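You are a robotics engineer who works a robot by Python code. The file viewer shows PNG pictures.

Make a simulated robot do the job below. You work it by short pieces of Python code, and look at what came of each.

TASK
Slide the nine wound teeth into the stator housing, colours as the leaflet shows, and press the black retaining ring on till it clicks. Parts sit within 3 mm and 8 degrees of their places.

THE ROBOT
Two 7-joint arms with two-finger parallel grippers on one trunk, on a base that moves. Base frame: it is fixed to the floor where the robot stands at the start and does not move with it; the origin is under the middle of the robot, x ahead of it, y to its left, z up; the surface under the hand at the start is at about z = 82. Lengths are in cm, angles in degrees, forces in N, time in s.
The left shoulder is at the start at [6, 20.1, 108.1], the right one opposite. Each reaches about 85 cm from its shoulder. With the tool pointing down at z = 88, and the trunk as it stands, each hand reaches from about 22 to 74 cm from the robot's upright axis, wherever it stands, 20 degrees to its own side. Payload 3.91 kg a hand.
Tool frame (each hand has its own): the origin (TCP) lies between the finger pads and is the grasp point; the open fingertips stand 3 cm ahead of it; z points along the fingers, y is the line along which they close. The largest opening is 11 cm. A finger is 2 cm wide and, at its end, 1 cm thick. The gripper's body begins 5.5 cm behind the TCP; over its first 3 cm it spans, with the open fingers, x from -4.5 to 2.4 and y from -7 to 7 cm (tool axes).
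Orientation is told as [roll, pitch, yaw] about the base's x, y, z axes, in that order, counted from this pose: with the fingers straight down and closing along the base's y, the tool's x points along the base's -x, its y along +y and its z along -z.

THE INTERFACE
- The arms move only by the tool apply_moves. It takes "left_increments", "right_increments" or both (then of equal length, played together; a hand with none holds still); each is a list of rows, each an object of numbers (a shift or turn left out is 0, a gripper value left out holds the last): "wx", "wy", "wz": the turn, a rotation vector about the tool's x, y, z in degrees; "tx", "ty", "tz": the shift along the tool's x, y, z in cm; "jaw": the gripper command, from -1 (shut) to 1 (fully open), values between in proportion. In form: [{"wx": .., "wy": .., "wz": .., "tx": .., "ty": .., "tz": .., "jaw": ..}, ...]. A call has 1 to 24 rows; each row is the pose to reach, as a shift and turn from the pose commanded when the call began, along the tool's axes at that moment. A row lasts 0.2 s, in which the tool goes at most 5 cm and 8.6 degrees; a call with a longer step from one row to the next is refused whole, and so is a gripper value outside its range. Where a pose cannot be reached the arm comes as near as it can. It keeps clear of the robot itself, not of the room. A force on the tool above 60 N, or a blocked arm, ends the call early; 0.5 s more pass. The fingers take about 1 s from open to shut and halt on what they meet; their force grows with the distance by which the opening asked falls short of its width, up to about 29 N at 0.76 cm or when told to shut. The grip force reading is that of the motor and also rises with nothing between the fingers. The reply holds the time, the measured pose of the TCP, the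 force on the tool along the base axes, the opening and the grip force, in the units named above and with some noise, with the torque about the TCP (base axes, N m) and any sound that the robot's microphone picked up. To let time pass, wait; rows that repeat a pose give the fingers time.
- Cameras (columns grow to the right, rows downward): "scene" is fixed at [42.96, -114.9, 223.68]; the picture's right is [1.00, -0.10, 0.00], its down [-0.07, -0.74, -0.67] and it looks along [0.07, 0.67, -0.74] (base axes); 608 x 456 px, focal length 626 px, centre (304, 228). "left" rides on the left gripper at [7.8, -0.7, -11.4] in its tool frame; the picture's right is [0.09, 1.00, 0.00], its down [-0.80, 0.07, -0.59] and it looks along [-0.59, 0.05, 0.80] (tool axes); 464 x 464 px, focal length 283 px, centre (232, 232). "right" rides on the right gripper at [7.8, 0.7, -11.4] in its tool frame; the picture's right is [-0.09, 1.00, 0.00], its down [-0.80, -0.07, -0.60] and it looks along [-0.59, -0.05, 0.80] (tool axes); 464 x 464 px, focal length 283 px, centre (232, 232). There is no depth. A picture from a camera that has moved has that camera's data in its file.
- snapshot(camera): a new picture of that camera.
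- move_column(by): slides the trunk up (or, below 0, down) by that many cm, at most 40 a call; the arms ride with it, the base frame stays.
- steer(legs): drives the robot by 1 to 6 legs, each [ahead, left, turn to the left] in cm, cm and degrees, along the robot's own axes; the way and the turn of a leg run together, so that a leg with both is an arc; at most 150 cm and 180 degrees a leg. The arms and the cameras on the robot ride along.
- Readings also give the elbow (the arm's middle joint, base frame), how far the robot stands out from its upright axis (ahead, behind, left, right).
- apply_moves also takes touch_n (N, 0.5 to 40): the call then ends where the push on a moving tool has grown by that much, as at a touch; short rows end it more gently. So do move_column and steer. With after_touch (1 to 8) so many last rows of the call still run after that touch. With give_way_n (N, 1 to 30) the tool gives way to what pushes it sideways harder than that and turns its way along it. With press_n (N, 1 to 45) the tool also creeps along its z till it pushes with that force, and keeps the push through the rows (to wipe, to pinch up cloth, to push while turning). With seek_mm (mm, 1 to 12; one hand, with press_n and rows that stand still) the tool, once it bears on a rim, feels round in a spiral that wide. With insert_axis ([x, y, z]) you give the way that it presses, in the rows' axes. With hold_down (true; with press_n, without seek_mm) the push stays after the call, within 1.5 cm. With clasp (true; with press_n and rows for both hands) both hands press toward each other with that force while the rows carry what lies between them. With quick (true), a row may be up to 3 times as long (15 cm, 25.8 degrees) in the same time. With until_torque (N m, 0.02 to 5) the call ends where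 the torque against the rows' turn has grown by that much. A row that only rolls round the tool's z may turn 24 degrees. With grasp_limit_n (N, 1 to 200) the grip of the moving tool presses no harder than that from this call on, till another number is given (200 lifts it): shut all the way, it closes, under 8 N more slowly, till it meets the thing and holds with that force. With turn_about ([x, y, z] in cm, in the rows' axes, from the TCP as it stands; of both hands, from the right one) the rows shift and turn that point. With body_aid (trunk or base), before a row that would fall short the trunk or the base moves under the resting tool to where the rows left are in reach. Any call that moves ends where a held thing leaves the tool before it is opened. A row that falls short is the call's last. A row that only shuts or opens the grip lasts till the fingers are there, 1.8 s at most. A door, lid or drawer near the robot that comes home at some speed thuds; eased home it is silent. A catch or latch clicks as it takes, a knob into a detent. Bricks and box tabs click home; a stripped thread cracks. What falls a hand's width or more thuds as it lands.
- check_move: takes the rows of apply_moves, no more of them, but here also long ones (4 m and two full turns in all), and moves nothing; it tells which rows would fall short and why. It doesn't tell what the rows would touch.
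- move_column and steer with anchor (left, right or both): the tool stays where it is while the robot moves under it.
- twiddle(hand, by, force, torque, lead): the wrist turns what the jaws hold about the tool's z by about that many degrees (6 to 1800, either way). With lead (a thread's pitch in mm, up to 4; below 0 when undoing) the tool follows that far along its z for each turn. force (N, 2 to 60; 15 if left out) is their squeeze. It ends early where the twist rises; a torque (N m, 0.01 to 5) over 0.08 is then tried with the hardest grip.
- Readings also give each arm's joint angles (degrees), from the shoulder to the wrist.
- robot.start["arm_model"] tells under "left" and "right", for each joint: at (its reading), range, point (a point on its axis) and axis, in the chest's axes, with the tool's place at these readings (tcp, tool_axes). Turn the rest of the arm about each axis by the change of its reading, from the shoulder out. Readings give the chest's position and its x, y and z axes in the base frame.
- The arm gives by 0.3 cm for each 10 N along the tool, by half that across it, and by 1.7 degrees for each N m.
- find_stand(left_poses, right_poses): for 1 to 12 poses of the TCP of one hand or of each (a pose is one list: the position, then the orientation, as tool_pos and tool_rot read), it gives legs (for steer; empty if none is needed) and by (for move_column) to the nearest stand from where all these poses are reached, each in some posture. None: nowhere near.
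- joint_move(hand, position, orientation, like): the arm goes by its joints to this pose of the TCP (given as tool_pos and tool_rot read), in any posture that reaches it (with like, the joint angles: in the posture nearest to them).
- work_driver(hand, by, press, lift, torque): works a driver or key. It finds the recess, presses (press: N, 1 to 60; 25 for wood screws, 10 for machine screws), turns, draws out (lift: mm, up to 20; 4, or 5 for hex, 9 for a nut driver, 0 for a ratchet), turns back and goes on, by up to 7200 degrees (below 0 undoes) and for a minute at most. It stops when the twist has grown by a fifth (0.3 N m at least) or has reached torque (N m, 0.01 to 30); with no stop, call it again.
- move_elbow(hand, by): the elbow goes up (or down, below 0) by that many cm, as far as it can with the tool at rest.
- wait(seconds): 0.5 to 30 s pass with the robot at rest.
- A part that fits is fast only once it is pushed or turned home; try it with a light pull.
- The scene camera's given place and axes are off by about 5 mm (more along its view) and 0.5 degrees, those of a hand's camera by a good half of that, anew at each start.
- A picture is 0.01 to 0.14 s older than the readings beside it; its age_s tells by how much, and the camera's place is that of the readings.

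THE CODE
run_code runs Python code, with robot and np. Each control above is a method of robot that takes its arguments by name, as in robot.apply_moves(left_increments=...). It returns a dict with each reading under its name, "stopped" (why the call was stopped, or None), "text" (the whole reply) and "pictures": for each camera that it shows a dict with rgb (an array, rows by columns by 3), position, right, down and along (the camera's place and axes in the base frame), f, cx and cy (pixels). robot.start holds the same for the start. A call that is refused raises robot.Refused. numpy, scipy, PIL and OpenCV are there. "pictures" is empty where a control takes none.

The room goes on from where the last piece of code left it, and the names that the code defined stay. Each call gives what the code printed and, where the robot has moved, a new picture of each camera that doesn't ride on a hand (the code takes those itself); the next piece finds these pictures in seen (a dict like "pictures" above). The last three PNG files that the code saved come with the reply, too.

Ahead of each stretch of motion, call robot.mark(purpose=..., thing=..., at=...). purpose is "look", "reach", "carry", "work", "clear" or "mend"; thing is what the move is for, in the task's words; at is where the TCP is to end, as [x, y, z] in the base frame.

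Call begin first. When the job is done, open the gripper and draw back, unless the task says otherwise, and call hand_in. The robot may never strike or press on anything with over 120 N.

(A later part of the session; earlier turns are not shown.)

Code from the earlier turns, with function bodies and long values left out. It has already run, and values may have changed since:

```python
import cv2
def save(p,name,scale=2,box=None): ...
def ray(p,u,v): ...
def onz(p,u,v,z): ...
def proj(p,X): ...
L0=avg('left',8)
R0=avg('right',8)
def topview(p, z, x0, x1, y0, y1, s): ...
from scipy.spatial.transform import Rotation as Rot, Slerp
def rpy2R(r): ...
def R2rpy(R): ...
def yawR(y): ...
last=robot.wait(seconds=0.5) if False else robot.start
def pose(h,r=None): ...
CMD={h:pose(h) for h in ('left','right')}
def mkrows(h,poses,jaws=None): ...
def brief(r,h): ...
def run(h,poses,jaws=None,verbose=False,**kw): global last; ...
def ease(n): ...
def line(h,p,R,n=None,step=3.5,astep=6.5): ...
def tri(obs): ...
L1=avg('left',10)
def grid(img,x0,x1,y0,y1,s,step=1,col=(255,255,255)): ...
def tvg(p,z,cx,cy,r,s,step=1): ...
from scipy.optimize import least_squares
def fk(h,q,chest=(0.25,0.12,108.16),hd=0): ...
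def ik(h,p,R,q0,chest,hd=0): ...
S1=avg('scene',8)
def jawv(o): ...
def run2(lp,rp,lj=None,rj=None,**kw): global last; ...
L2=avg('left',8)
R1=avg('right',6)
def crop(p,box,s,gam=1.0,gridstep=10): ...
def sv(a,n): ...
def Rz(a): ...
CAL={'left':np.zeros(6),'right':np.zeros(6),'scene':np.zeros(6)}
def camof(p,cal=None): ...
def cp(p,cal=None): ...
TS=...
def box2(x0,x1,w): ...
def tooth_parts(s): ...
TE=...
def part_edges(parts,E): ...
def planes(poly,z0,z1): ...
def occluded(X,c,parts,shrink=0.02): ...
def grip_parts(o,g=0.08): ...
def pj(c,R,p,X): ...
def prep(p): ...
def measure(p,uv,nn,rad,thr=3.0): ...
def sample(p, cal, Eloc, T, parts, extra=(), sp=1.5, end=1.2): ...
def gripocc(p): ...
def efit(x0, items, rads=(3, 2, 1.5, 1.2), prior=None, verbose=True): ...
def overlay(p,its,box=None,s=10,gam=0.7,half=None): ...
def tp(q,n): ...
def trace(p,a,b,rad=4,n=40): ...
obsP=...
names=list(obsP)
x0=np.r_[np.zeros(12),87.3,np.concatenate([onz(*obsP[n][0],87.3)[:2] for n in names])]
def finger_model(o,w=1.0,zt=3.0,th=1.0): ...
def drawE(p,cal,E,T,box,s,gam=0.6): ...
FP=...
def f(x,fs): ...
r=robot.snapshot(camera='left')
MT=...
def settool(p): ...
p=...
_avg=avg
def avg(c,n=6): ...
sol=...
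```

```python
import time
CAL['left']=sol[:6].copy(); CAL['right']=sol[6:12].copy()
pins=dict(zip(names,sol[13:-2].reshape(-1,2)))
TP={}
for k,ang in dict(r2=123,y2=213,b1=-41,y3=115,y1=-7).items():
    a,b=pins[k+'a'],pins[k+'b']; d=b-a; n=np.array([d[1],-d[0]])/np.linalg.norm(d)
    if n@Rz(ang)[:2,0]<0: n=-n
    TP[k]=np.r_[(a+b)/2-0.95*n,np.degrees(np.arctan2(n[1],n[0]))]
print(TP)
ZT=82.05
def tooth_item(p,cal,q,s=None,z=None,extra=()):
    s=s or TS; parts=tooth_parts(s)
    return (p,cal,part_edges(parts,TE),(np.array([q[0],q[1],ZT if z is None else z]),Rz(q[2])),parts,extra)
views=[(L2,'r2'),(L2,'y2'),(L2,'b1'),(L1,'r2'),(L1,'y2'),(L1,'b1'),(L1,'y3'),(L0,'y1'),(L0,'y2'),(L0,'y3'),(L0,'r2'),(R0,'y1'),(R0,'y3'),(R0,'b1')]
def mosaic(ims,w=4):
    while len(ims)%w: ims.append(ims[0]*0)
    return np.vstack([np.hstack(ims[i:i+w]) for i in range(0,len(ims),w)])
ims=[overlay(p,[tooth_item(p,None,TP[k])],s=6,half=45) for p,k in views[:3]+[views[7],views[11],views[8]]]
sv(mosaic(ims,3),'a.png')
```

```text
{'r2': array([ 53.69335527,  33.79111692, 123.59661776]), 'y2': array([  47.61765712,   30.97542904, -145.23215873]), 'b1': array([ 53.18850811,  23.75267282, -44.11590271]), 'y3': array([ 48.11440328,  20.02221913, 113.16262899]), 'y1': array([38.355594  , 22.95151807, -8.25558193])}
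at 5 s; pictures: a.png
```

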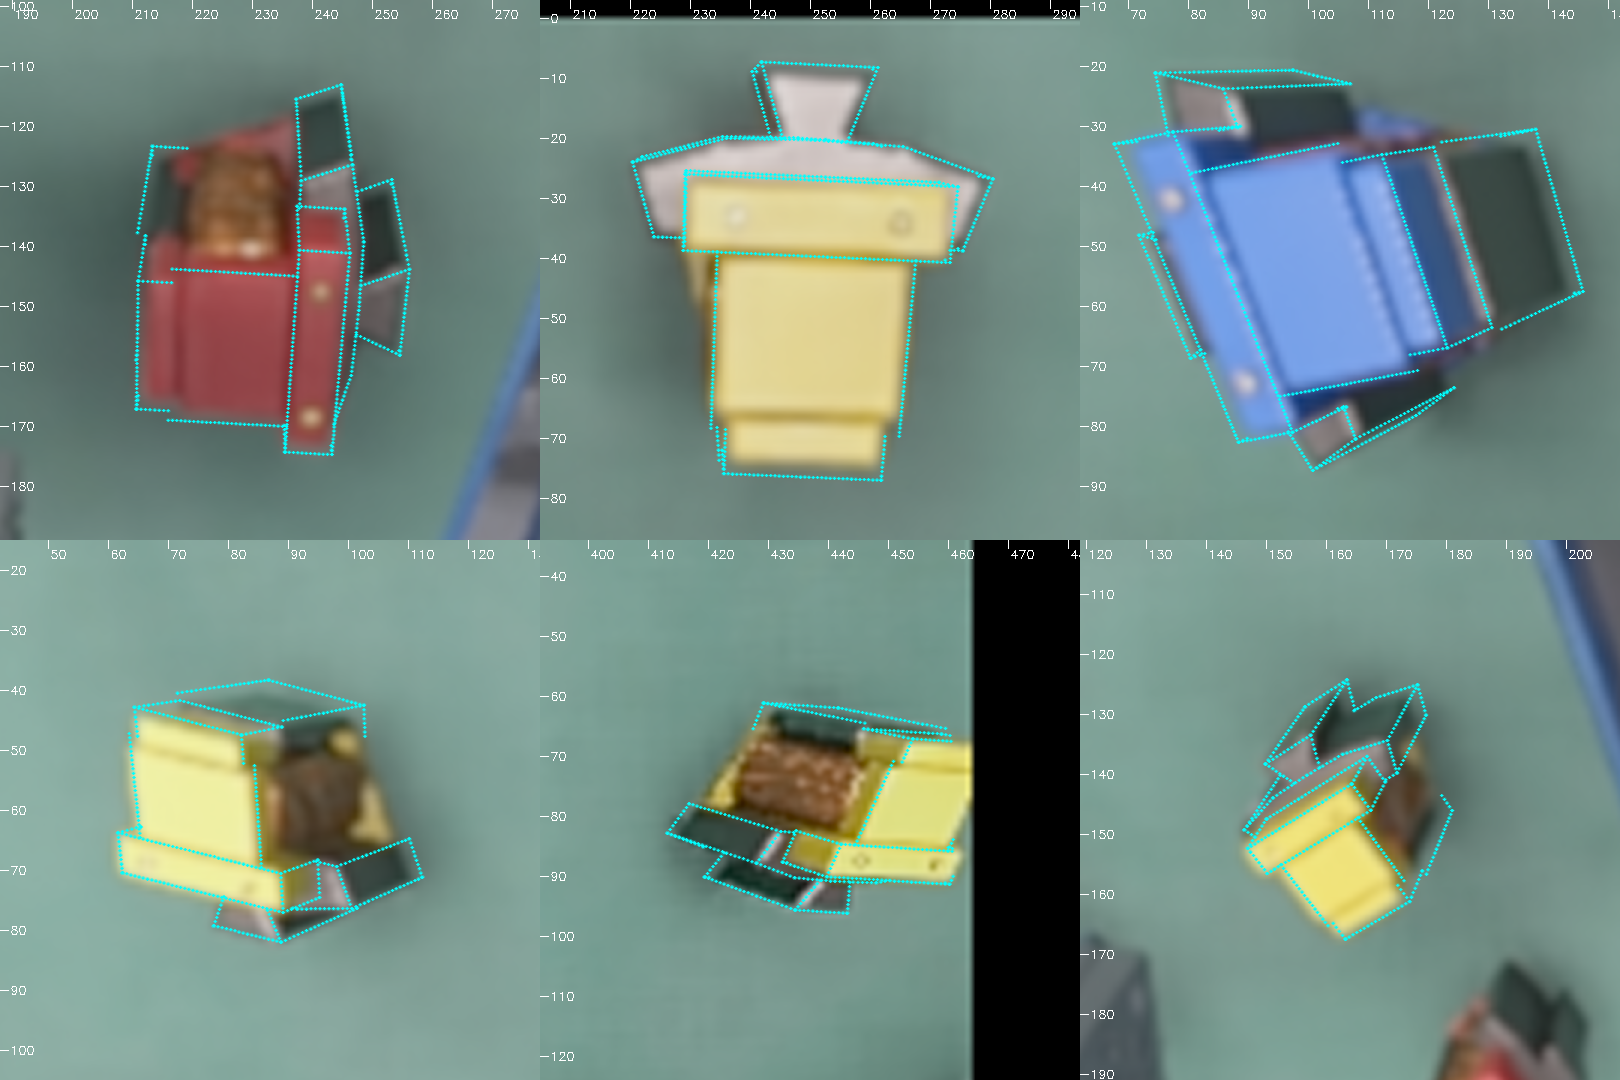

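```python
def camof(p,cal=None):
    cal=CAL[p['cam']] if cal is None else cal
    if '_Rc' not in p or p.get('_id')!=id(p):
        Rc=np.array([p['right'],p['down'],p['along']]).T
        U,_,Vt=np.linalg.svd(Rc); p['_Rc']=U@Vt; p['_id']=id(p)
    Rc=p['_Rc']
    return p['position']+Rc@cal[:3], Rc@cv2.Rodrigues(np.radians(np.asarray(cal[3:6],float)))[0]
def cp(p,cal=None):
    c,R=camof(p,cal); q={k:v for k,v in p.items() if k not in('_Rc','_id')}; q.update(position=c,right=R[:,0],down=R[:,1],along=R[:,2]); return q
def gn(res,x,it=4):
    r=res(x); lam=1e-3
    for k in range(it):
        J=np.stack([(res(x+1e-4*np.eye(len(x))[i])-r)/1e-4 for i in range(len(x))],1)
        A=J.T@J
        for t in range(6):
            dx=-np.linalg.solve(A+lam*np.diag(np.diag(A))*0.01+1e-6*np.eye(len(x)),J.T@r); r2=res(x+dx)
            if r2@r2<r@r: x=x+dx; r=r2; lam*=.3; break
            lam*=10
        if np.abs(dx).max()<2e-3: break
    return x,r,A
def efit(x0,items,rads=(3,2,1.5,1.2),prior=None,verbose=True,it=3):
    x=np.array(x0,float)
    for rad in rads:
        obs=[]; its=items(x)
        for p,cal,E,T,parts,extra in its:
            idx,fr=sample(p,cal,E,T,parts,list(extra)+gripocc(p))
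            if len(idx)==0: obs.append(None); continue
            c,R=camof(p,cal); Ew=E@T[1].T+T[0]; U=pj(c,R,p,Ew)
            uv=pj(c,R,p,Ew[idx,0]*(1-fr[:,None])+Ew[idx,1]*fr[:,None])
            d=U[idx,1]-U[idx,0]; d/=np.linalg.norm(d,axis=1)[:,None]; nn=np.c_[-d[:,1],d[:,0]]
            off,w=measure(p,uv,nn,rad)
            obs.append([idx,fr,uv+off[:,None]*nn,nn,w,w/np.sqrt(1+(off/(0.6*rad))**2)])
        def raw(its):
            o=[]
            for (p,cal,E,T,parts,extra),ob in zip(its,obs):
                if ob is None: o.append(None); continue
                idx,fr,tg,nn,w,w2=ob; c,R=camof(p,cal); Ew=E@T[1].T+T[0]
                uv=pj(c,R,p,Ew[idx,0]*(1-fr[:,None])+Ew[idx,1]*fr[:,None])
                o.append(((uv-tg)*nn).sum(1))
            return o
        def res(x):
            o=[r*ob[5] for r,ob in zip(raw(items(x)),obs) if ob is not None]
            if prior: o.append(prior(x))
            return np.concatenate(o)
        for k in range(it):
            x,r,A=gn(res,x,1)
            for rr,ob in zip(raw(items(x)),obs):
                if ob is not None: ob[5]=ob[4]/np.sqrt(1+(rr/(0.35*rad))**2)
    rr=np.concatenate([a[ob[4]>0.3] for a,ob in zip(raw(items(x)),obs) if ob is not None])
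    efit.sd=np.sqrt(np.diag(np.linalg.inv(A+1e-9*np.eye(len(x)))))*0.6
    efit.med=np.median(np.abs(rr))
    if verbose: print('median err px',efit.med.round(2),'n',len(rr))
    return x
SK=[k for k in TS if k not in('dm',)]
TS0=dict(TS); tk=list(TP); pics=[L0,L1,L2,R0]
def unpack(x):
    s=dict(TS); s.update(zip(SK,x[:len(SK)])); i=len(SK)
    z=x[i]; i+=1; cal={'left':x[i:i+6],'right':x[i+6:i+12]}; i+=12
    tp=dict(zip(tk,x[i:i+3*len(tk)].reshape(-1,3))); i+=3*len(tk)
    return s,z,cal,tp,x[i:].reshape(-1,6)
def items(x):
    s,z,cal,tp,dp=unpack(x); parts=tooth_parts(s); E=part_edges(parts,TE); o=[]
    for p,k in views:
        j=[id(a) for a in pics].index(id(p)); q=tp[k]
        o.append((p,cal[p['cam']]+dp[j],E,(np.array([q[0],q[1],z]),Rz(q[2])),parts,()))
    return o
def prior(x):
    s,z,cal,tp,dp=unpack(x); o=[]
    for p,xy,uv in FP:
        t,Rt=p['tool'][p['cam']]; c,R=camof(p,cal[p['cam']]); o+=list(1.5*(pj(c,R,p,t+Rt@np.r_[xy,3])-uv))
    return np.r_[o,np.r_[cal['left'],cal['right']]/np.tile([.3,.3,.8,.3,.3,.3],2),dp.ravel()/0.04,(x[:len(SK)]-[TS0[k] for k in SK])/0.3]
x=np.r_[[TS[k] for k in SK],ZT,CAL['left'],CAL['right'],np.concatenate([TP[k] for k in tk]),np.zeros(6*len(pics))]
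t0=time.time(); x=efit(x,items,prior=prior); print(time.time()-t0)
s,z,cal,tp,dp=unpack(x); print({k:round(float(v),2) for k,v in s.items()},z,cal,tp,dp.round(2),efit.sd.round(2))
its=items(x)
sv(mosaic([overlay(its[i][0],[its[i]],s=6,half=45) for i in (0,1,2,7,11,8)],3),'a.png')
```

```text
median err px 0.27 n 2295
4.139920949935913
{'L': 2.42, 'H': 4.91, 'Hs': 3.12, 'fo': 0.55, 'wo': 1.28, 'wm': 0.97, 'fi': 0.4, 'wi': 0.8, 'dm': 0.05, 'yb': 1.53, 'yw': 1.83, 'yx': 1.26, 'yw2': 1.61, 'yx2': 0.68, 'ym': 0.82, 'dn': 0.25, 'dw': 0.6, 'db': 2.05, 'sx': -1.28, 'sw': 0.76} 82.19262698532935 {'left': array([-0.19115103, -0.19413262,  0.6561662 , -0.2588474 ,  0.10639242,  0.1383836 ]), 'right': array([-0.25459118,  0.19808998,  1.1703602 ,  0.21682191, -0.15596317,  0.0092097 ])} {'r2': array([ 53.6239881 ,  33.83364439, 123.14434617]), 'y2': array([  47.50085032,   30.94155427, -144.99237365]), 'b1': array([ 53.15284452,  23.69932311, -44.2538961 ]), 'y3': array([ 48.01831559,  20.05080155, 114.01369758]), 'y1': array([38.26415768, 22.94627537, -7.7189112 ])} [[ 0.04 -0.03  0.01  0.01  0.03  0.02]
 [-0.05  0.05  0.01 -0.03 -0.03 -0.02]
 [ 0.01 -0.01 -0.02  0.01  0.   -0.  ]
 [ 0.   -0.01  0.01  0.01 -0.   -0.01]] [0.01 0.03 0.02 0.01 0.01 0.   0.18 0.01 0.01 0.01 0.01 0.01 0.01 0.05 0.02 0.01 0.01 0.01 0.01 0.07 0.02 0.02 0.03 0.06 0.07 0.07 0.03 0.03 0.03
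 0.08 0.08 0.07 0.03 0.03 0.27 0.03 0.02 0.17 0.03 0.03 0.18 0.03 0.03 0.29 0.03 0.03 0.32 0.02 0.02 0.02 0.02 0.02 0.02 0.02 0.02 0.02 0.02 0.02
 0.02 0.02 0.02 0.02 0.02 0.02 0.02 0.02 0.02 0.02 0.02 0.02 0.02]
at 5 s; pictures: a.png
```

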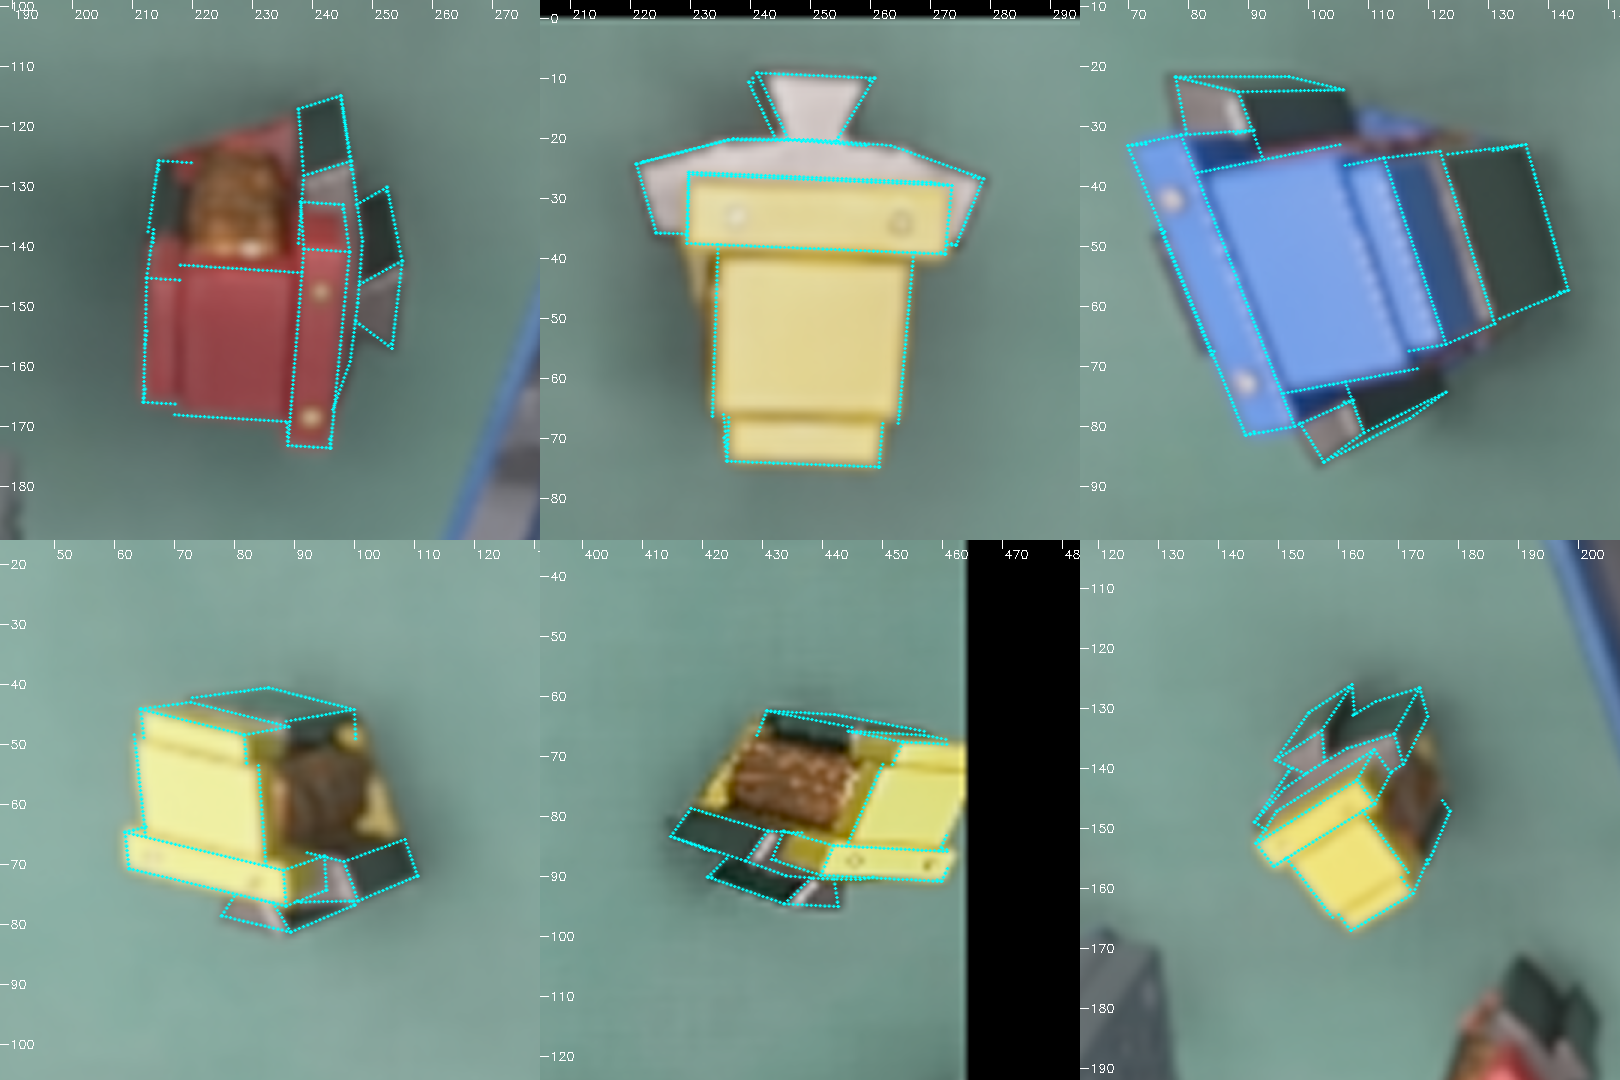

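```python
TS.update(s); ZT=z; CAL.update({k:v.copy() for k,v in cal.items()}); TP.update(tp)
def corr(p,pos,R,h='left'):
    # command that brings the camera-derived tool pose to (pos,R)
    t,Rt=p['tool'][h]; pc,Rc=CMD[h]
    return pc+(np.asarray(pos,float)-t), (R@Rt.T)@Rc
def fit_tooth(p,q0,fz=0.1,rads=(3,2,1.2),others=()):
    parts=tooth_parts(TS); E=part_edges(parts,TE)
    it=lambda x:[(p,None,E,(np.r_[x[:2],x[3]],Rz(x[2])),parts,others)]
    x=efit(np.r_[q0[:3],ZT],it,rads=rads,prior=lambda x:np.array([(x[3]-ZT)/fz]))
    return x,it(x)
print(L2['tool']['left'][0],R2rpy(L2['tool']['left'][1]),CMD['left'][0])
q,it=fit_tooth(L2,TP['r2']); print(q)
GZ=88.9
pc,Rc=corr(L2,[q[0],q[1],GZ],yawR(q[2]-90))
print(pc,R2rpy(Rc))
robot.mark(purpose='reach',thing='red wound tooth',at=[round(float(v),1) for v in pc])
p0=CMD['left'][0]
ps=line('left',pc,Rc,n=5)
ps=[(np.r_[p0[:2]+(pc[:2]-p0[:2])*min(1,(i+1)/3),a[2]],b) for i,(a,b) in enumerate(ps)]
r=run('left',ps,[jawv(4.0)]*5)
L3=avg('left'); print(L3['tool']['left'][0],R2rpy(L3['tool']['left'][1]))
q,it=fit_tooth(L3,q,fz=1); print(q)
sv(np.hstack([overlay(L3,it,s=8,half=55),crop(L3,(180,100,290,210),8,0.7)]),'a.png')
```

```text
[53.03369298 33.84184927 96.61219751] [ 0.13575664  0.06917854 32.00312068] [53.2 33.9 96.5]
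median err px 0.26 n 186
[ 53.63965675  33.8265798  122.90217613  82.19656256]
[53.80596377 33.88473052 88.78780249] [-0.13575297 -0.06918574 32.89921937]
t 6.7 stop None pos [53.75, 33.93, 90.29] rot [-1.1, -0.4, 32.9] F [-2.3, 1.4, 30.8] T [-0.68, -0.09, -0.05] open 4.0 grip 0.1 q [8.1, 43.6, -10.3, 80.7, -14.7, 51.1, 26.4]
[53.73007762 33.90592744 90.25156431] [-1.01219553 -0.52196394 33.03011871]
median err px 0.47 n 54
[ 53.80609753  33.63215481 117.83759822  82.24043069]
at 7 s; pictures: scene, a.png
```

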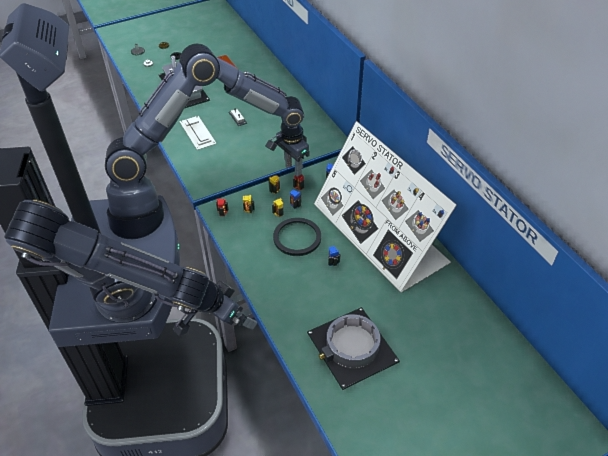

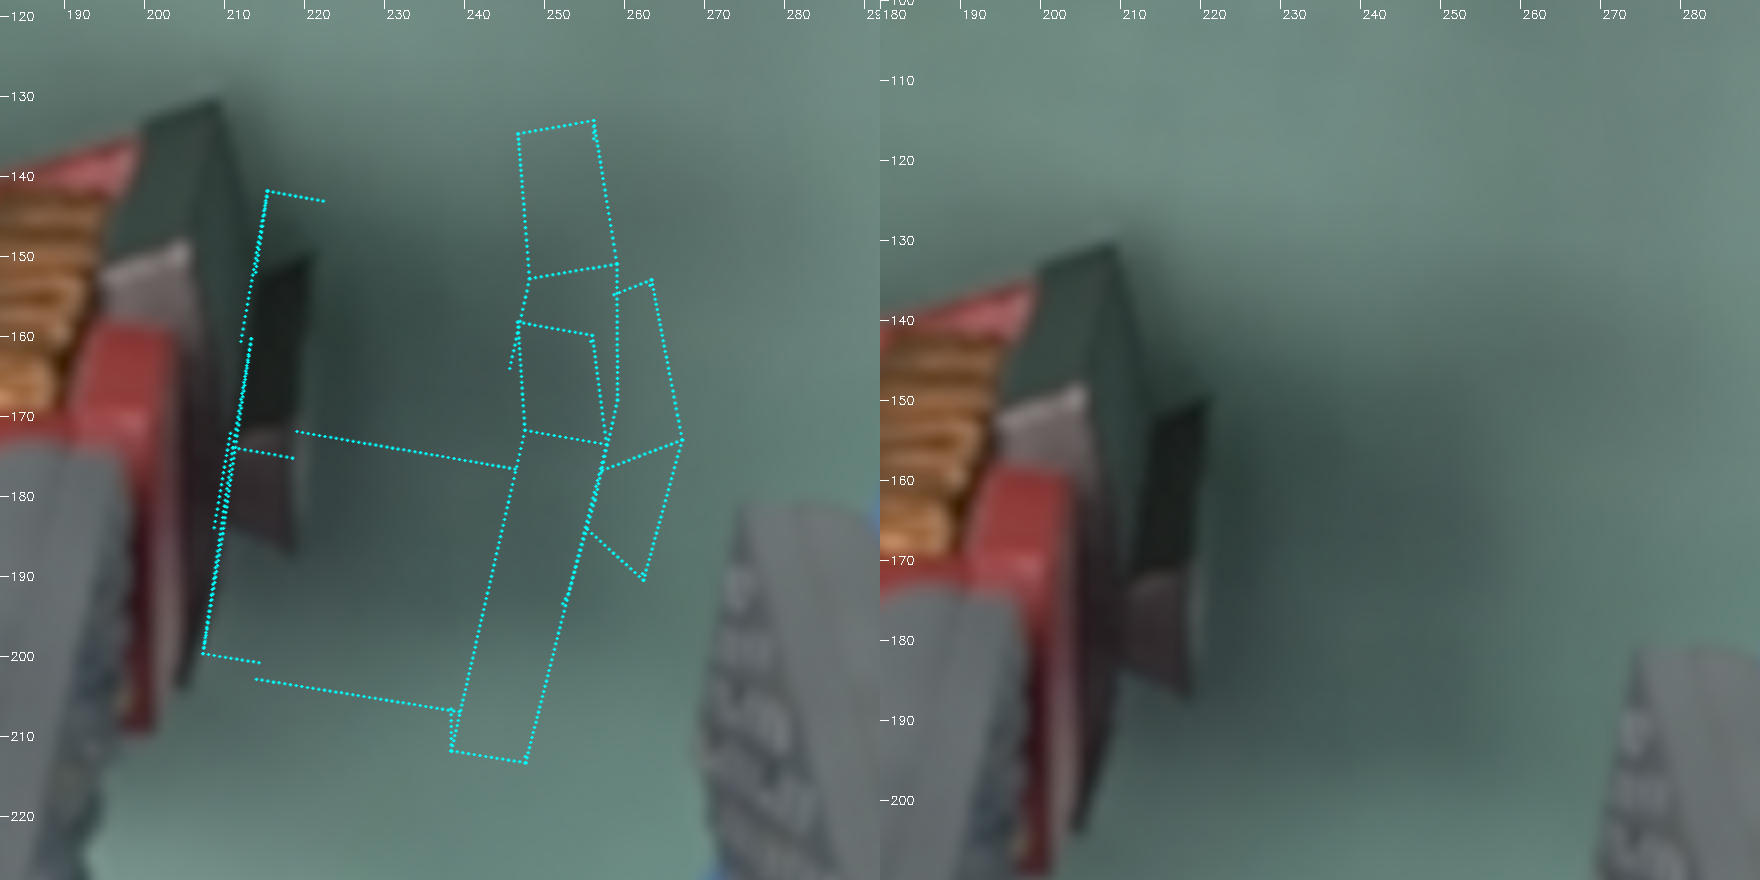

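```python
S2=avg('scene',6)
sv(np.hstack([crop(S1,(205,140,345,230),6,1),crop(S2,(205,140,345,230),6,1)]),'a.png')
its=[tooth_item(L3,None,TP[k]) for k in ('y2','b1','y3')]
sv(overlay(L3,its,box=(0,0,464,300),s=3),'b.png')
print(last['text'])
```

```text
time: 6.7
left_tool_pos: [53.75, 33.93, 90.29]
left_tool_rot: [-1.1, -0.4, 32.9]
left_wrist_force: [-2.3, 1.4, 30.8]
left_wrist_torque: [-0.68, -0.09, -0.05]
left_opening: 4.0
left_grip_force: 0.1
left_joint angles: [8.1, 43.6, -10.3, 80.7, -14.7, 51.1, 26.4]
left_elbow: [28.89, 31.5, 130.17]
right_tool_pos: [33.38, -29.08, 102.71]
right_tool_rot: [-0.2, -27.9, 44.7]
right_wrist_force: [0.1, 0.5, -0.3]
right_wrist_torque: [0.02, 0.0, 0.0]
right_opening: 11.01
right_grip_force: 0.1
right_joint angles: [-19.9, -8.5, -42.7, 127.8, 3.2, 40.7, -73.7]
right_elbow: [1.42, -33.23, 139.36]
left joints allow a turn about the tool's z of: [220.0, -190.0]
trunk travel left (down, up): [-52.5, 6.5]
robot x, y, heading: [0.01, 0.29, 0.3]
stands out: [58.7, 28.7, 40.0, 42.0]
chest position: [-0.11, -0.01, 108.24]
chest axes: [[1.0, 0.0002, 0.0006], [-0.0002, 1.0, 0.001], [-0.0006, -0.001, 1.0]]
at 7 s; pictures: a.png, b.png
```

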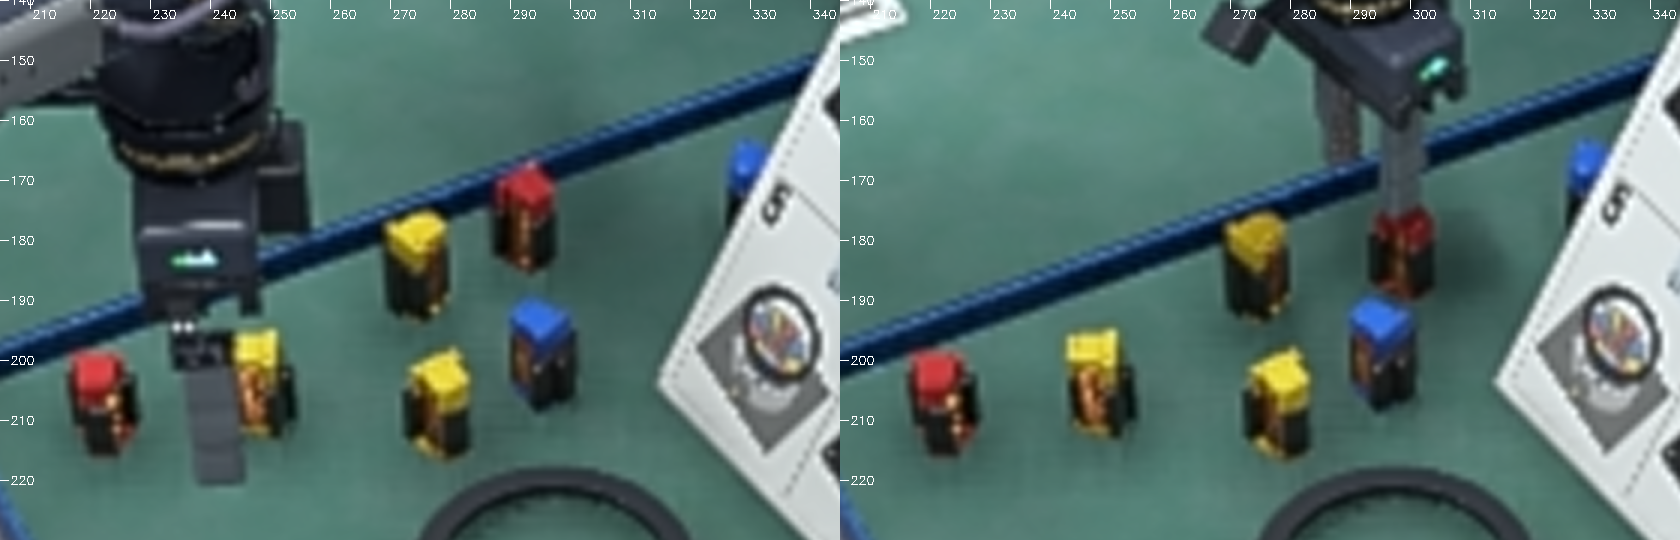

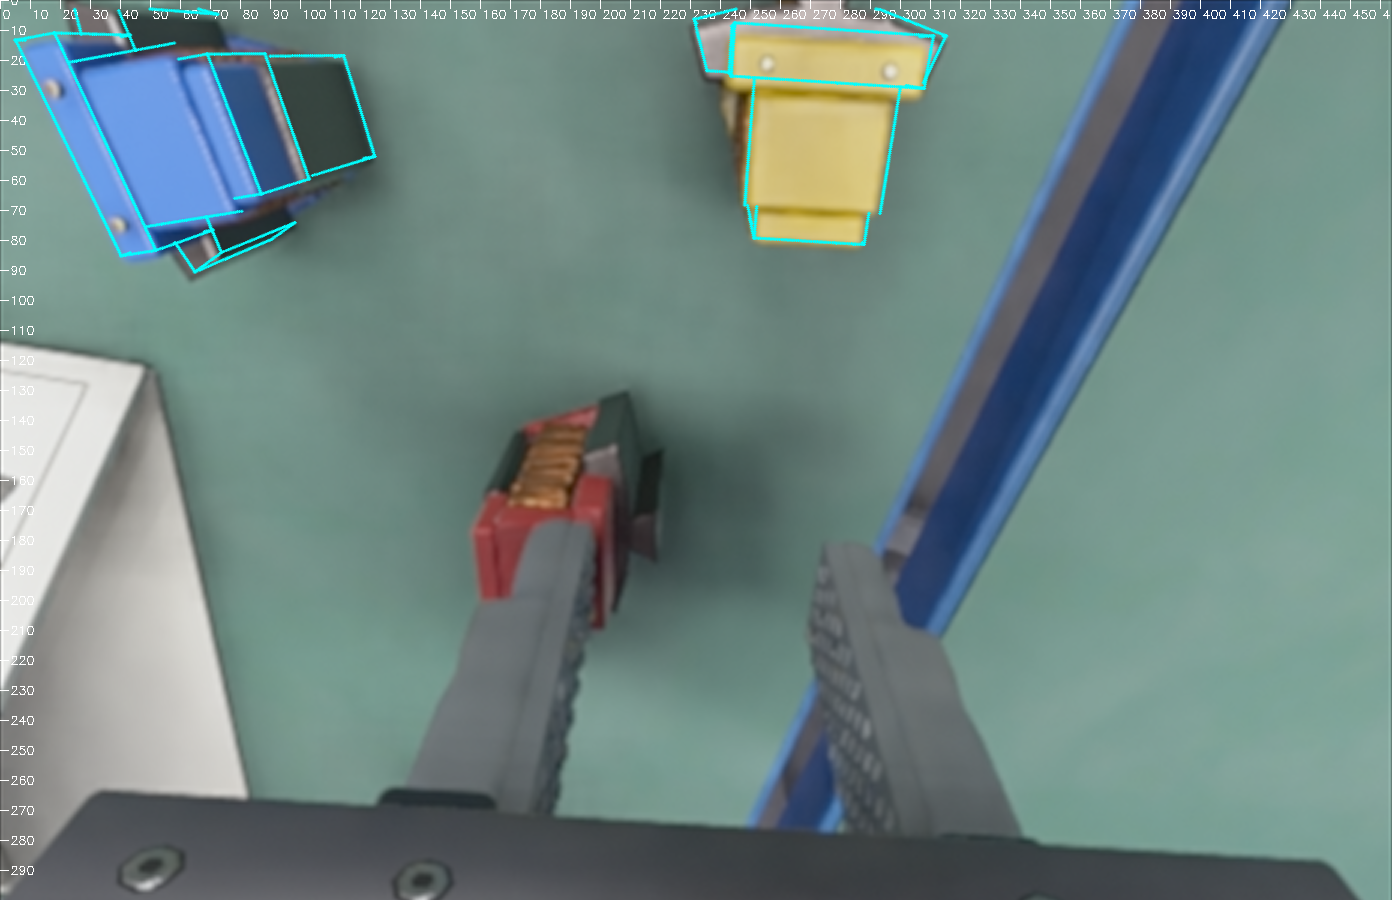

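```python
q0=np.r_[TP['r2'][:2]-3.0*Rz(123)[:2,0],123]
q,it=fit_tooth(L3,q0,fz=0.3,rads=(6,4,3,2,1.2)); print(q)
a=overlay(L3,it,s=8,half=55)
TP['r2']=q[:3]
tgt=np.array([q[0]+0.1,q[1],91.6]); R=yawR(q[2]-90)
p0=CMD['left'][0]
ps=[(np.r_[p0[:2],90.6],CMD['left'][1]),(np.r_[p0[:2],91.6],CMD['left'][1]),(np.r_[(p0[:2]+tgt[:2])/2,91.8],R),(tgt,R)]
robot.mark(purpose='mend',thing='red wound tooth',at=[round(float(v),1) for v in tgt])
r=run('left',ps)
L4=avg('left'); print(L4['tool']['left'][0],R2rpy(L4['tool']['left'][1]))
q,it=fit_tooth(L4,q,fz=0.3); print(q)
sv(np.hstack([a,overlay(L4,it,s=8,half=55)]),'a.png')
```

```text
median err px 0.4 n 250
[ 55.61006976  31.41454767 124.87197028  82.09818262]
t 8.7 stop None pos [55.46, 31.51, 91.6] rot [0.3, 0.1, 34.9] F [0.6, -0.3, -0.1] T [0.0, -0.01, 0.0] open 4.03 grip 0.0 q [3.9, 45.0, -11.1, 77.0, -14.6, 55.5, 31.3]
[55.56893603 31.48974904 91.48699519] [ 0.2224457   0.18873396 34.87500001]
numpy/_core/fromnumeric.py:3860: RuntimeWarning: Mean of empty slice.
  return _methods._mean(a, axis=axis, dtype=dtype,
numpy/_core/_methods.py:144: RuntimeWarning: invalid value encountered in scalar divide
  ret = ret.dtype.type(ret / rcount)
median err px nan n 0
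[ 55.44365965  31.28669294 121.43044874  82.19252424]
at 9 s; pictures: scene, a.png
```

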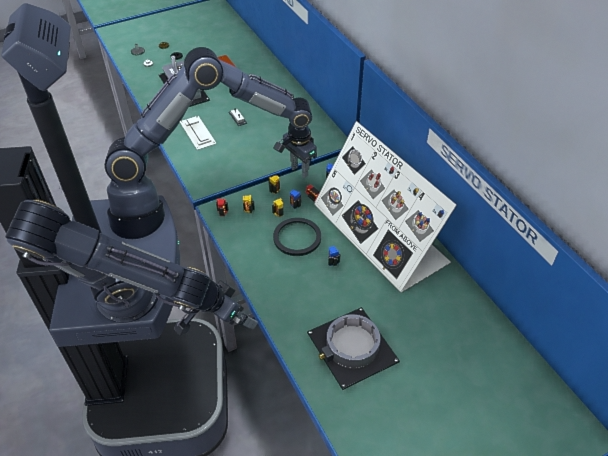

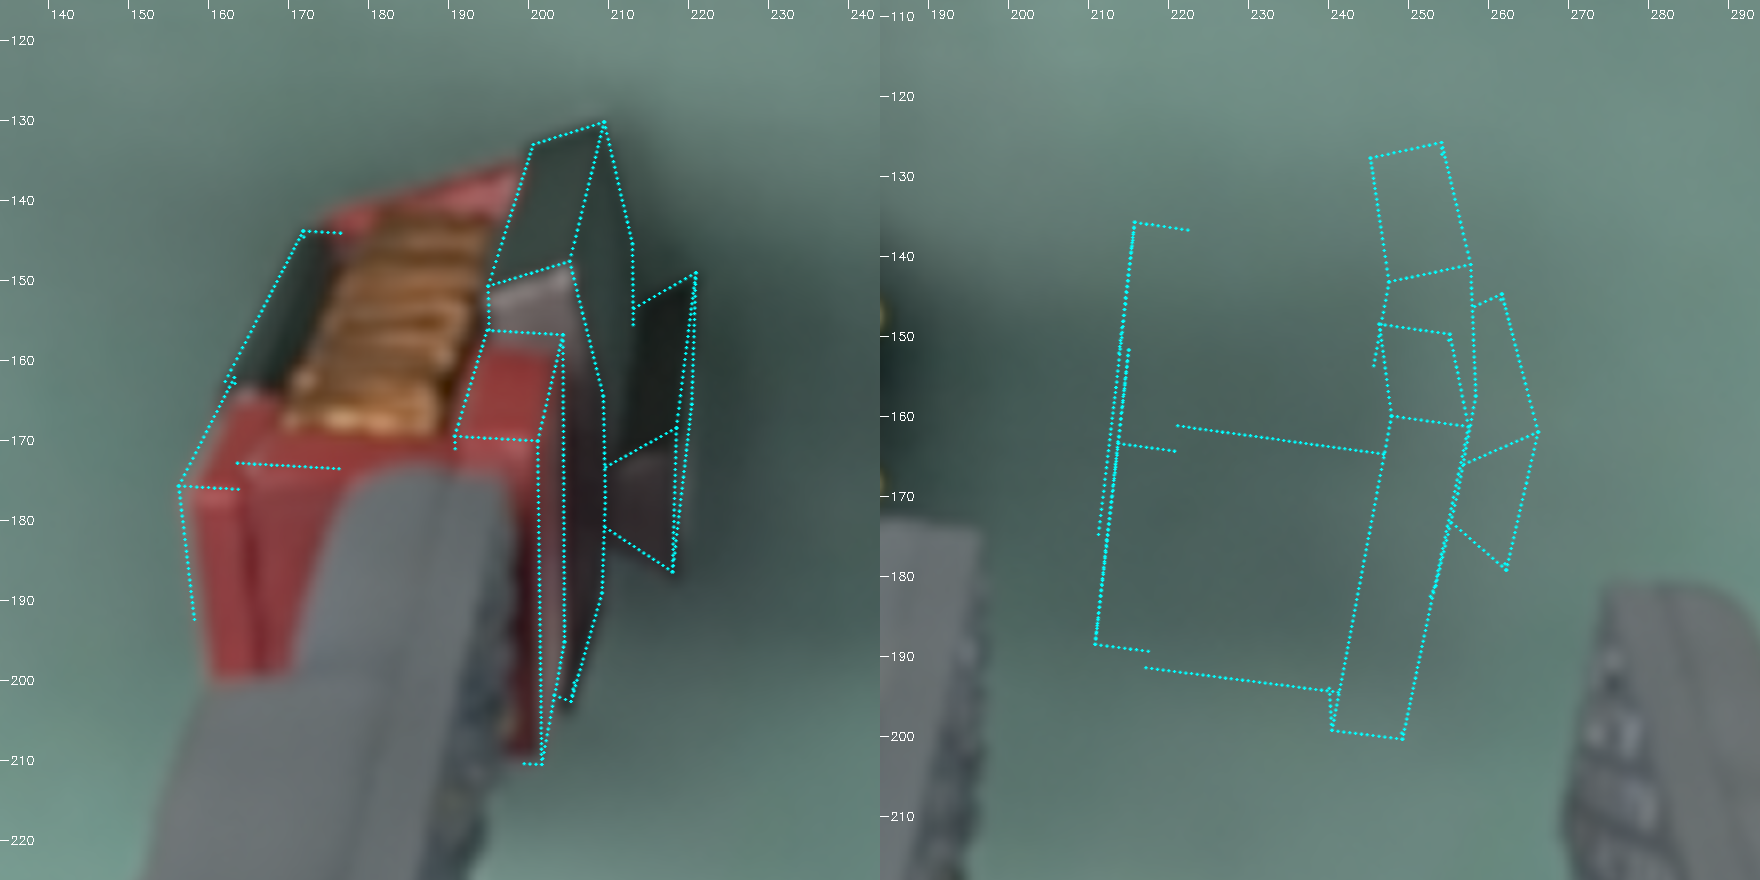

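```python
S3=avg('scene',6)
sv(np.hstack([crop(S2,(265,140,345,230),10,1),crop(S3,(265,140,345,230),10,1)]),'a.png')
sv(crop(L4,(0,0,464,300),3,0.8),'b.png')
sv(crop(L4,(70,80,210,220),8,0.7),'c.png')
print(last['text'])
```

```text
time: 8.7
left_tool_pos: [55.46, 31.51, 91.6]
left_tool_rot: [0.3, 0.1, 34.9]
left_wrist_force: [0.6, -0.3, -0.1]
left_wrist_torque: [0.0, -0.01, 0.0]
left_opening: 4.03
left_grip_force: 0.0
left_joint angles: [3.9, 45.0, -11.1, 77.0, -14.6, 55.5, 31.3]
left_elbow: [29.63, 29.98, 130.05]
right_tool_pos: [33.32, -29.01, 102.62]
right_tool_rot: [-0.1, -27.9, 44.6]
right_wrist_force: [0.1, -0.4, 0.3]
right_wrist_torque: [0.02, 0.03, -0.03]
right_opening: 11.01
right_grip_force: 0.0
right_joint angles: [-19.8, -8.8, -42.4, 127.7, 2.9, 40.9, -73.3]
right_elbow: [1.33, -33.2, 139.11]
left joints allow a turn about the tool's z of: [230.0, -180.0]
trunk travel left (down, up): [-52.5, 6.5]
robot x, y, heading: [0.02, 0.29, 0.3]
stands out: [60.7, 28.7, 37.4, 41.9]
chest position: [0.13, 0.0, 108.06]
chest axes: [[1.0, 0.0, -0.0016], [0.0, 1.0, 0.0001], [0.0016, -0.0001, 1.0]]
at 9 s; pictures: a.png, b.png, c.png
```

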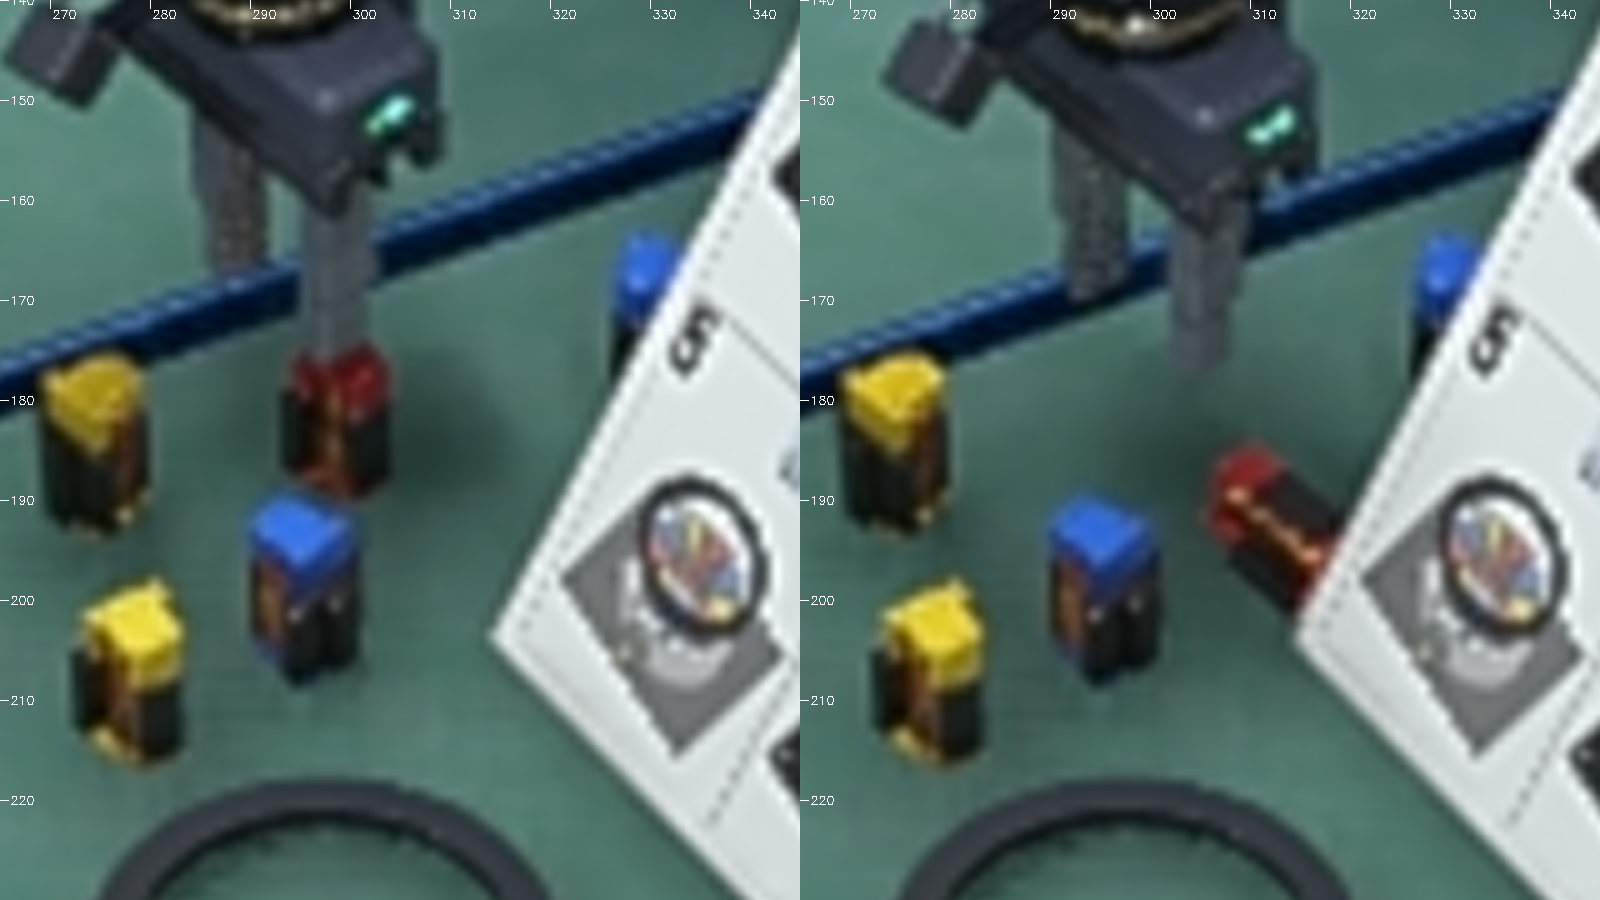

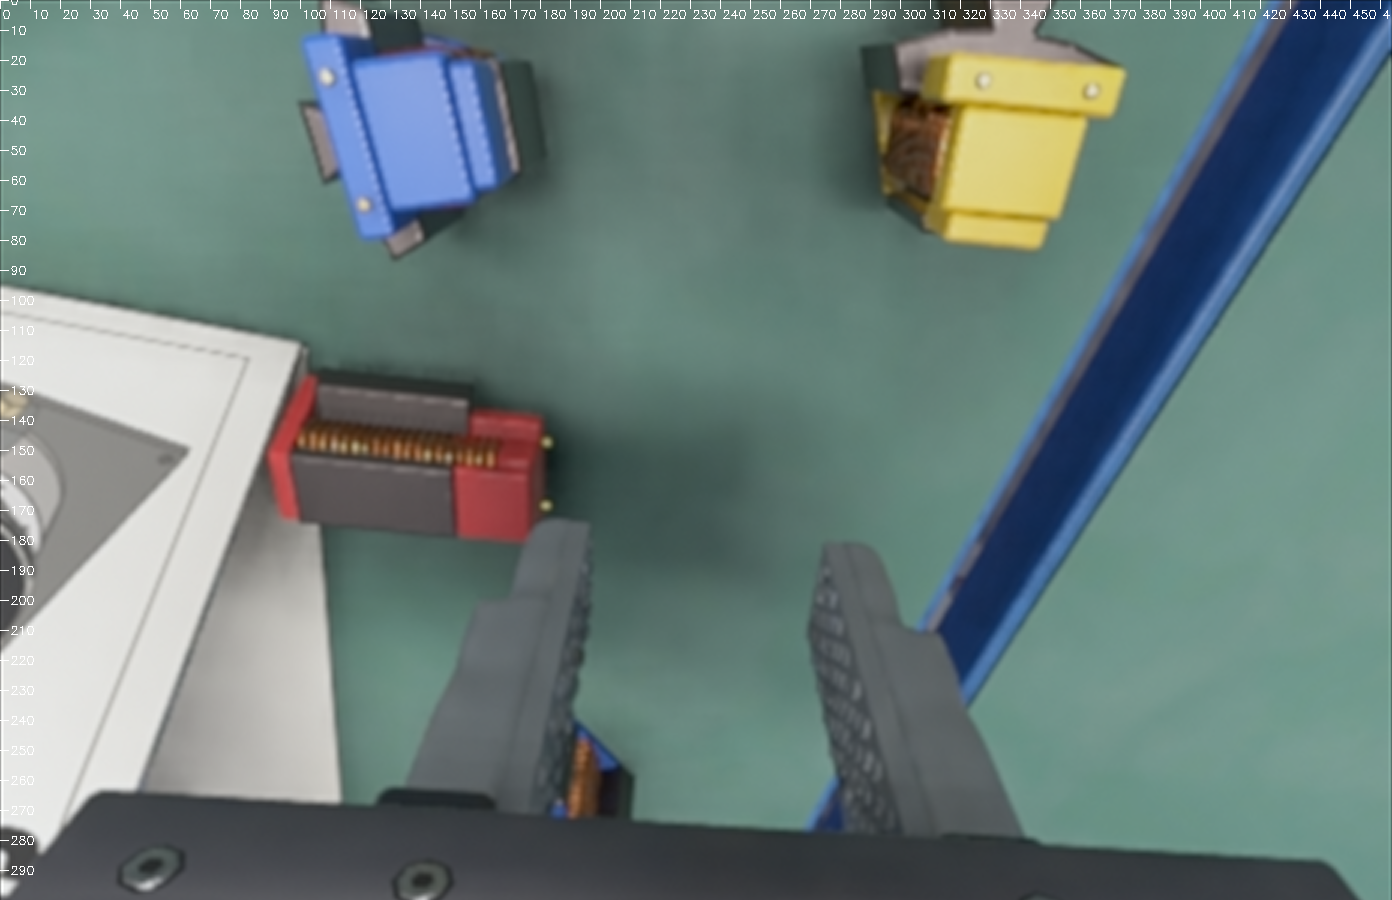

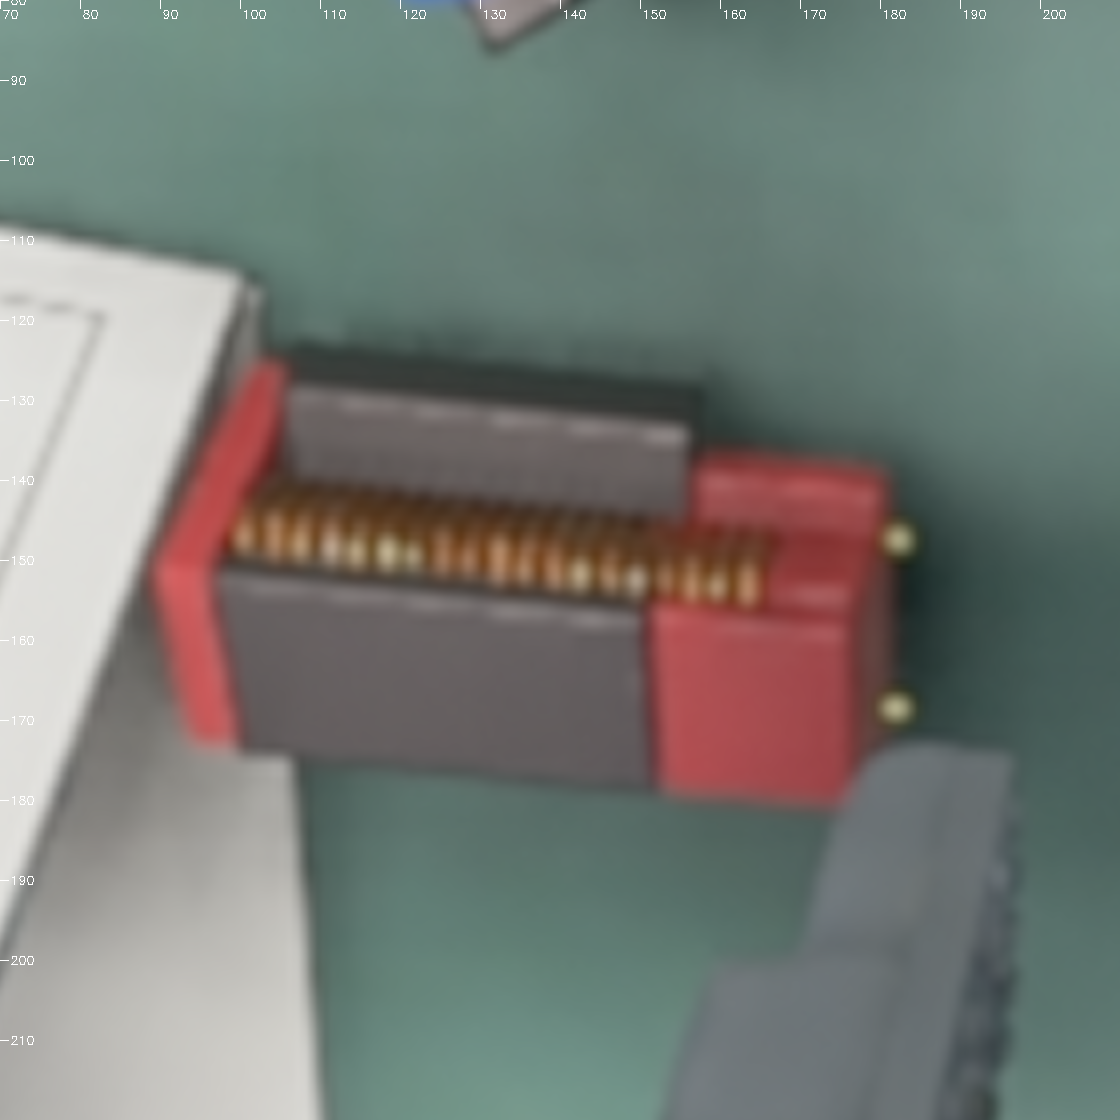

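```python
# refine tooth heights with the close views, then calibrate the scene camera on known teeth
def tooth_parts(s):
    h=s['L']/2
    return [ (box2(h-s['fo'],h,s['wo']),s['Hs'],s['H']),
      (box2(-h+s['fi'],h-s['fo'],s['wm']),s['Hs']+0.4,s['H']-s['dm']),
      (box2(-h,-h+s['fi'],s['wi']),s['Hs'],s['H']),
      ([(s['yx2'],-s['yw2']),(s['yx'],-s['yw']),(s['yb']-0.02,-s['ym']),(s['yb'],0),(s['yb']-0.02,s['ym']),(s['yx'],s['yw']),(s['yx2'],s['yw2'])],0,s['Hs']),
      ([(s['yb'],-s['dn']),(s['db'],-s['dw']),(s['db'],s['dw']),(s['yb'],s['dn'])],0,s['Hs']),
      (box2(s['sx'],-h+s['fi'],s['sw']),0,s['Hs']),
      (box2(-h+s['fi'],h-s['fo'],1.05),0.3,s['Hs']+0.4)]
Rl=Rz(125)@np.array([[0,0,1],[0,1,0],[-1,0,0.]])   # x_t down, z_t horizontal
ft=onz(cp(L4),91.5,161,85.4)
def lying(x): return (np.array([x[0],x[1],x[3]]),Rz(x[2])@np.array([[0,0,1],[0,1,0],[-1,0,0.]])@Rz(x[4]))
parts=tooth_parts(TS); E=part_edges(parts,TE)
print(ft, onz(cp(L4),176,169,85.4), np.linalg.norm(ft-onz(cp(L4),176,169,85.4)))
for n,(u,v) in dict(foot0=(91.5,161),foot1=(98.3,162),steel=(151.6,167),captop=(176.3,169)).items():
    print(n,np.linalg.norm(onz(cp(L4),u,v,85.45)-onz(cp(L4),91.5,161,85.45)).round(2))
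def it(x): return [tooth_item(S1,np.r_[x[0],x[1],0,0,0,0],TP[k]) for k in ('y1','y2','y3','b1') if not(k=='y1')]
xs=efit([0,0],it,rads=(3,2,1.5)); print(xs)
CAL['scene']=np.r_[xs,0,0,0,0]
best=[]
for a in range(30,140,15):
    itf=lambda x:[tooth_item(p,None,x) for p in (S3,R0,R1)]
    x=efit([30.5,22.7,a],itf,rads=(2.5,1.5,1.2),verbose=False); best.append((efit.med,x)); print(a,x,efit.med)
x=min(best,key=lambda b:b[0])[1]; its=itf(x)
sv(np.hstack([overlay(S3,its,s=14,half=18),overlay(R0,its,box=(424,0,464,36),s=14),overlay(R1,its,box=(430,182,464,218),s=14)]),'a.png')
```

```text
[60.74127875 24.26381853 85.4       ] [57.83940347 28.59971628 85.4       ] 5.217364226980608
foot0 0.0
foot1 0.41
steel 3.68
captop 5.22
median err px 0.23 n 141
[-0.56944596  0.38301666]
30 [30.3189231  22.38224064 39.40463218] 0.5356702593421541
45 [30.32795502 22.77949235 50.48630135] 0.43507681684610977
60 [30.3605914  22.26428425 78.19716349] 0.5324032631047557
75 [30.30152201 22.77869191 81.56500452] 0.3374596118879412
90 [30.41494732 22.75410638 92.52417091] 0.4162812796490276
105 [30.52348608 22.7131098  98.08706696] 0.3877832048135781
120 [ 30.47399869  22.64342579 134.65611738] 0.3360668560228651
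135 [ 30.47587216  22.76402536 135.9459033 ] 0.2948253659694219
at 9 s; pictures: a.png
```

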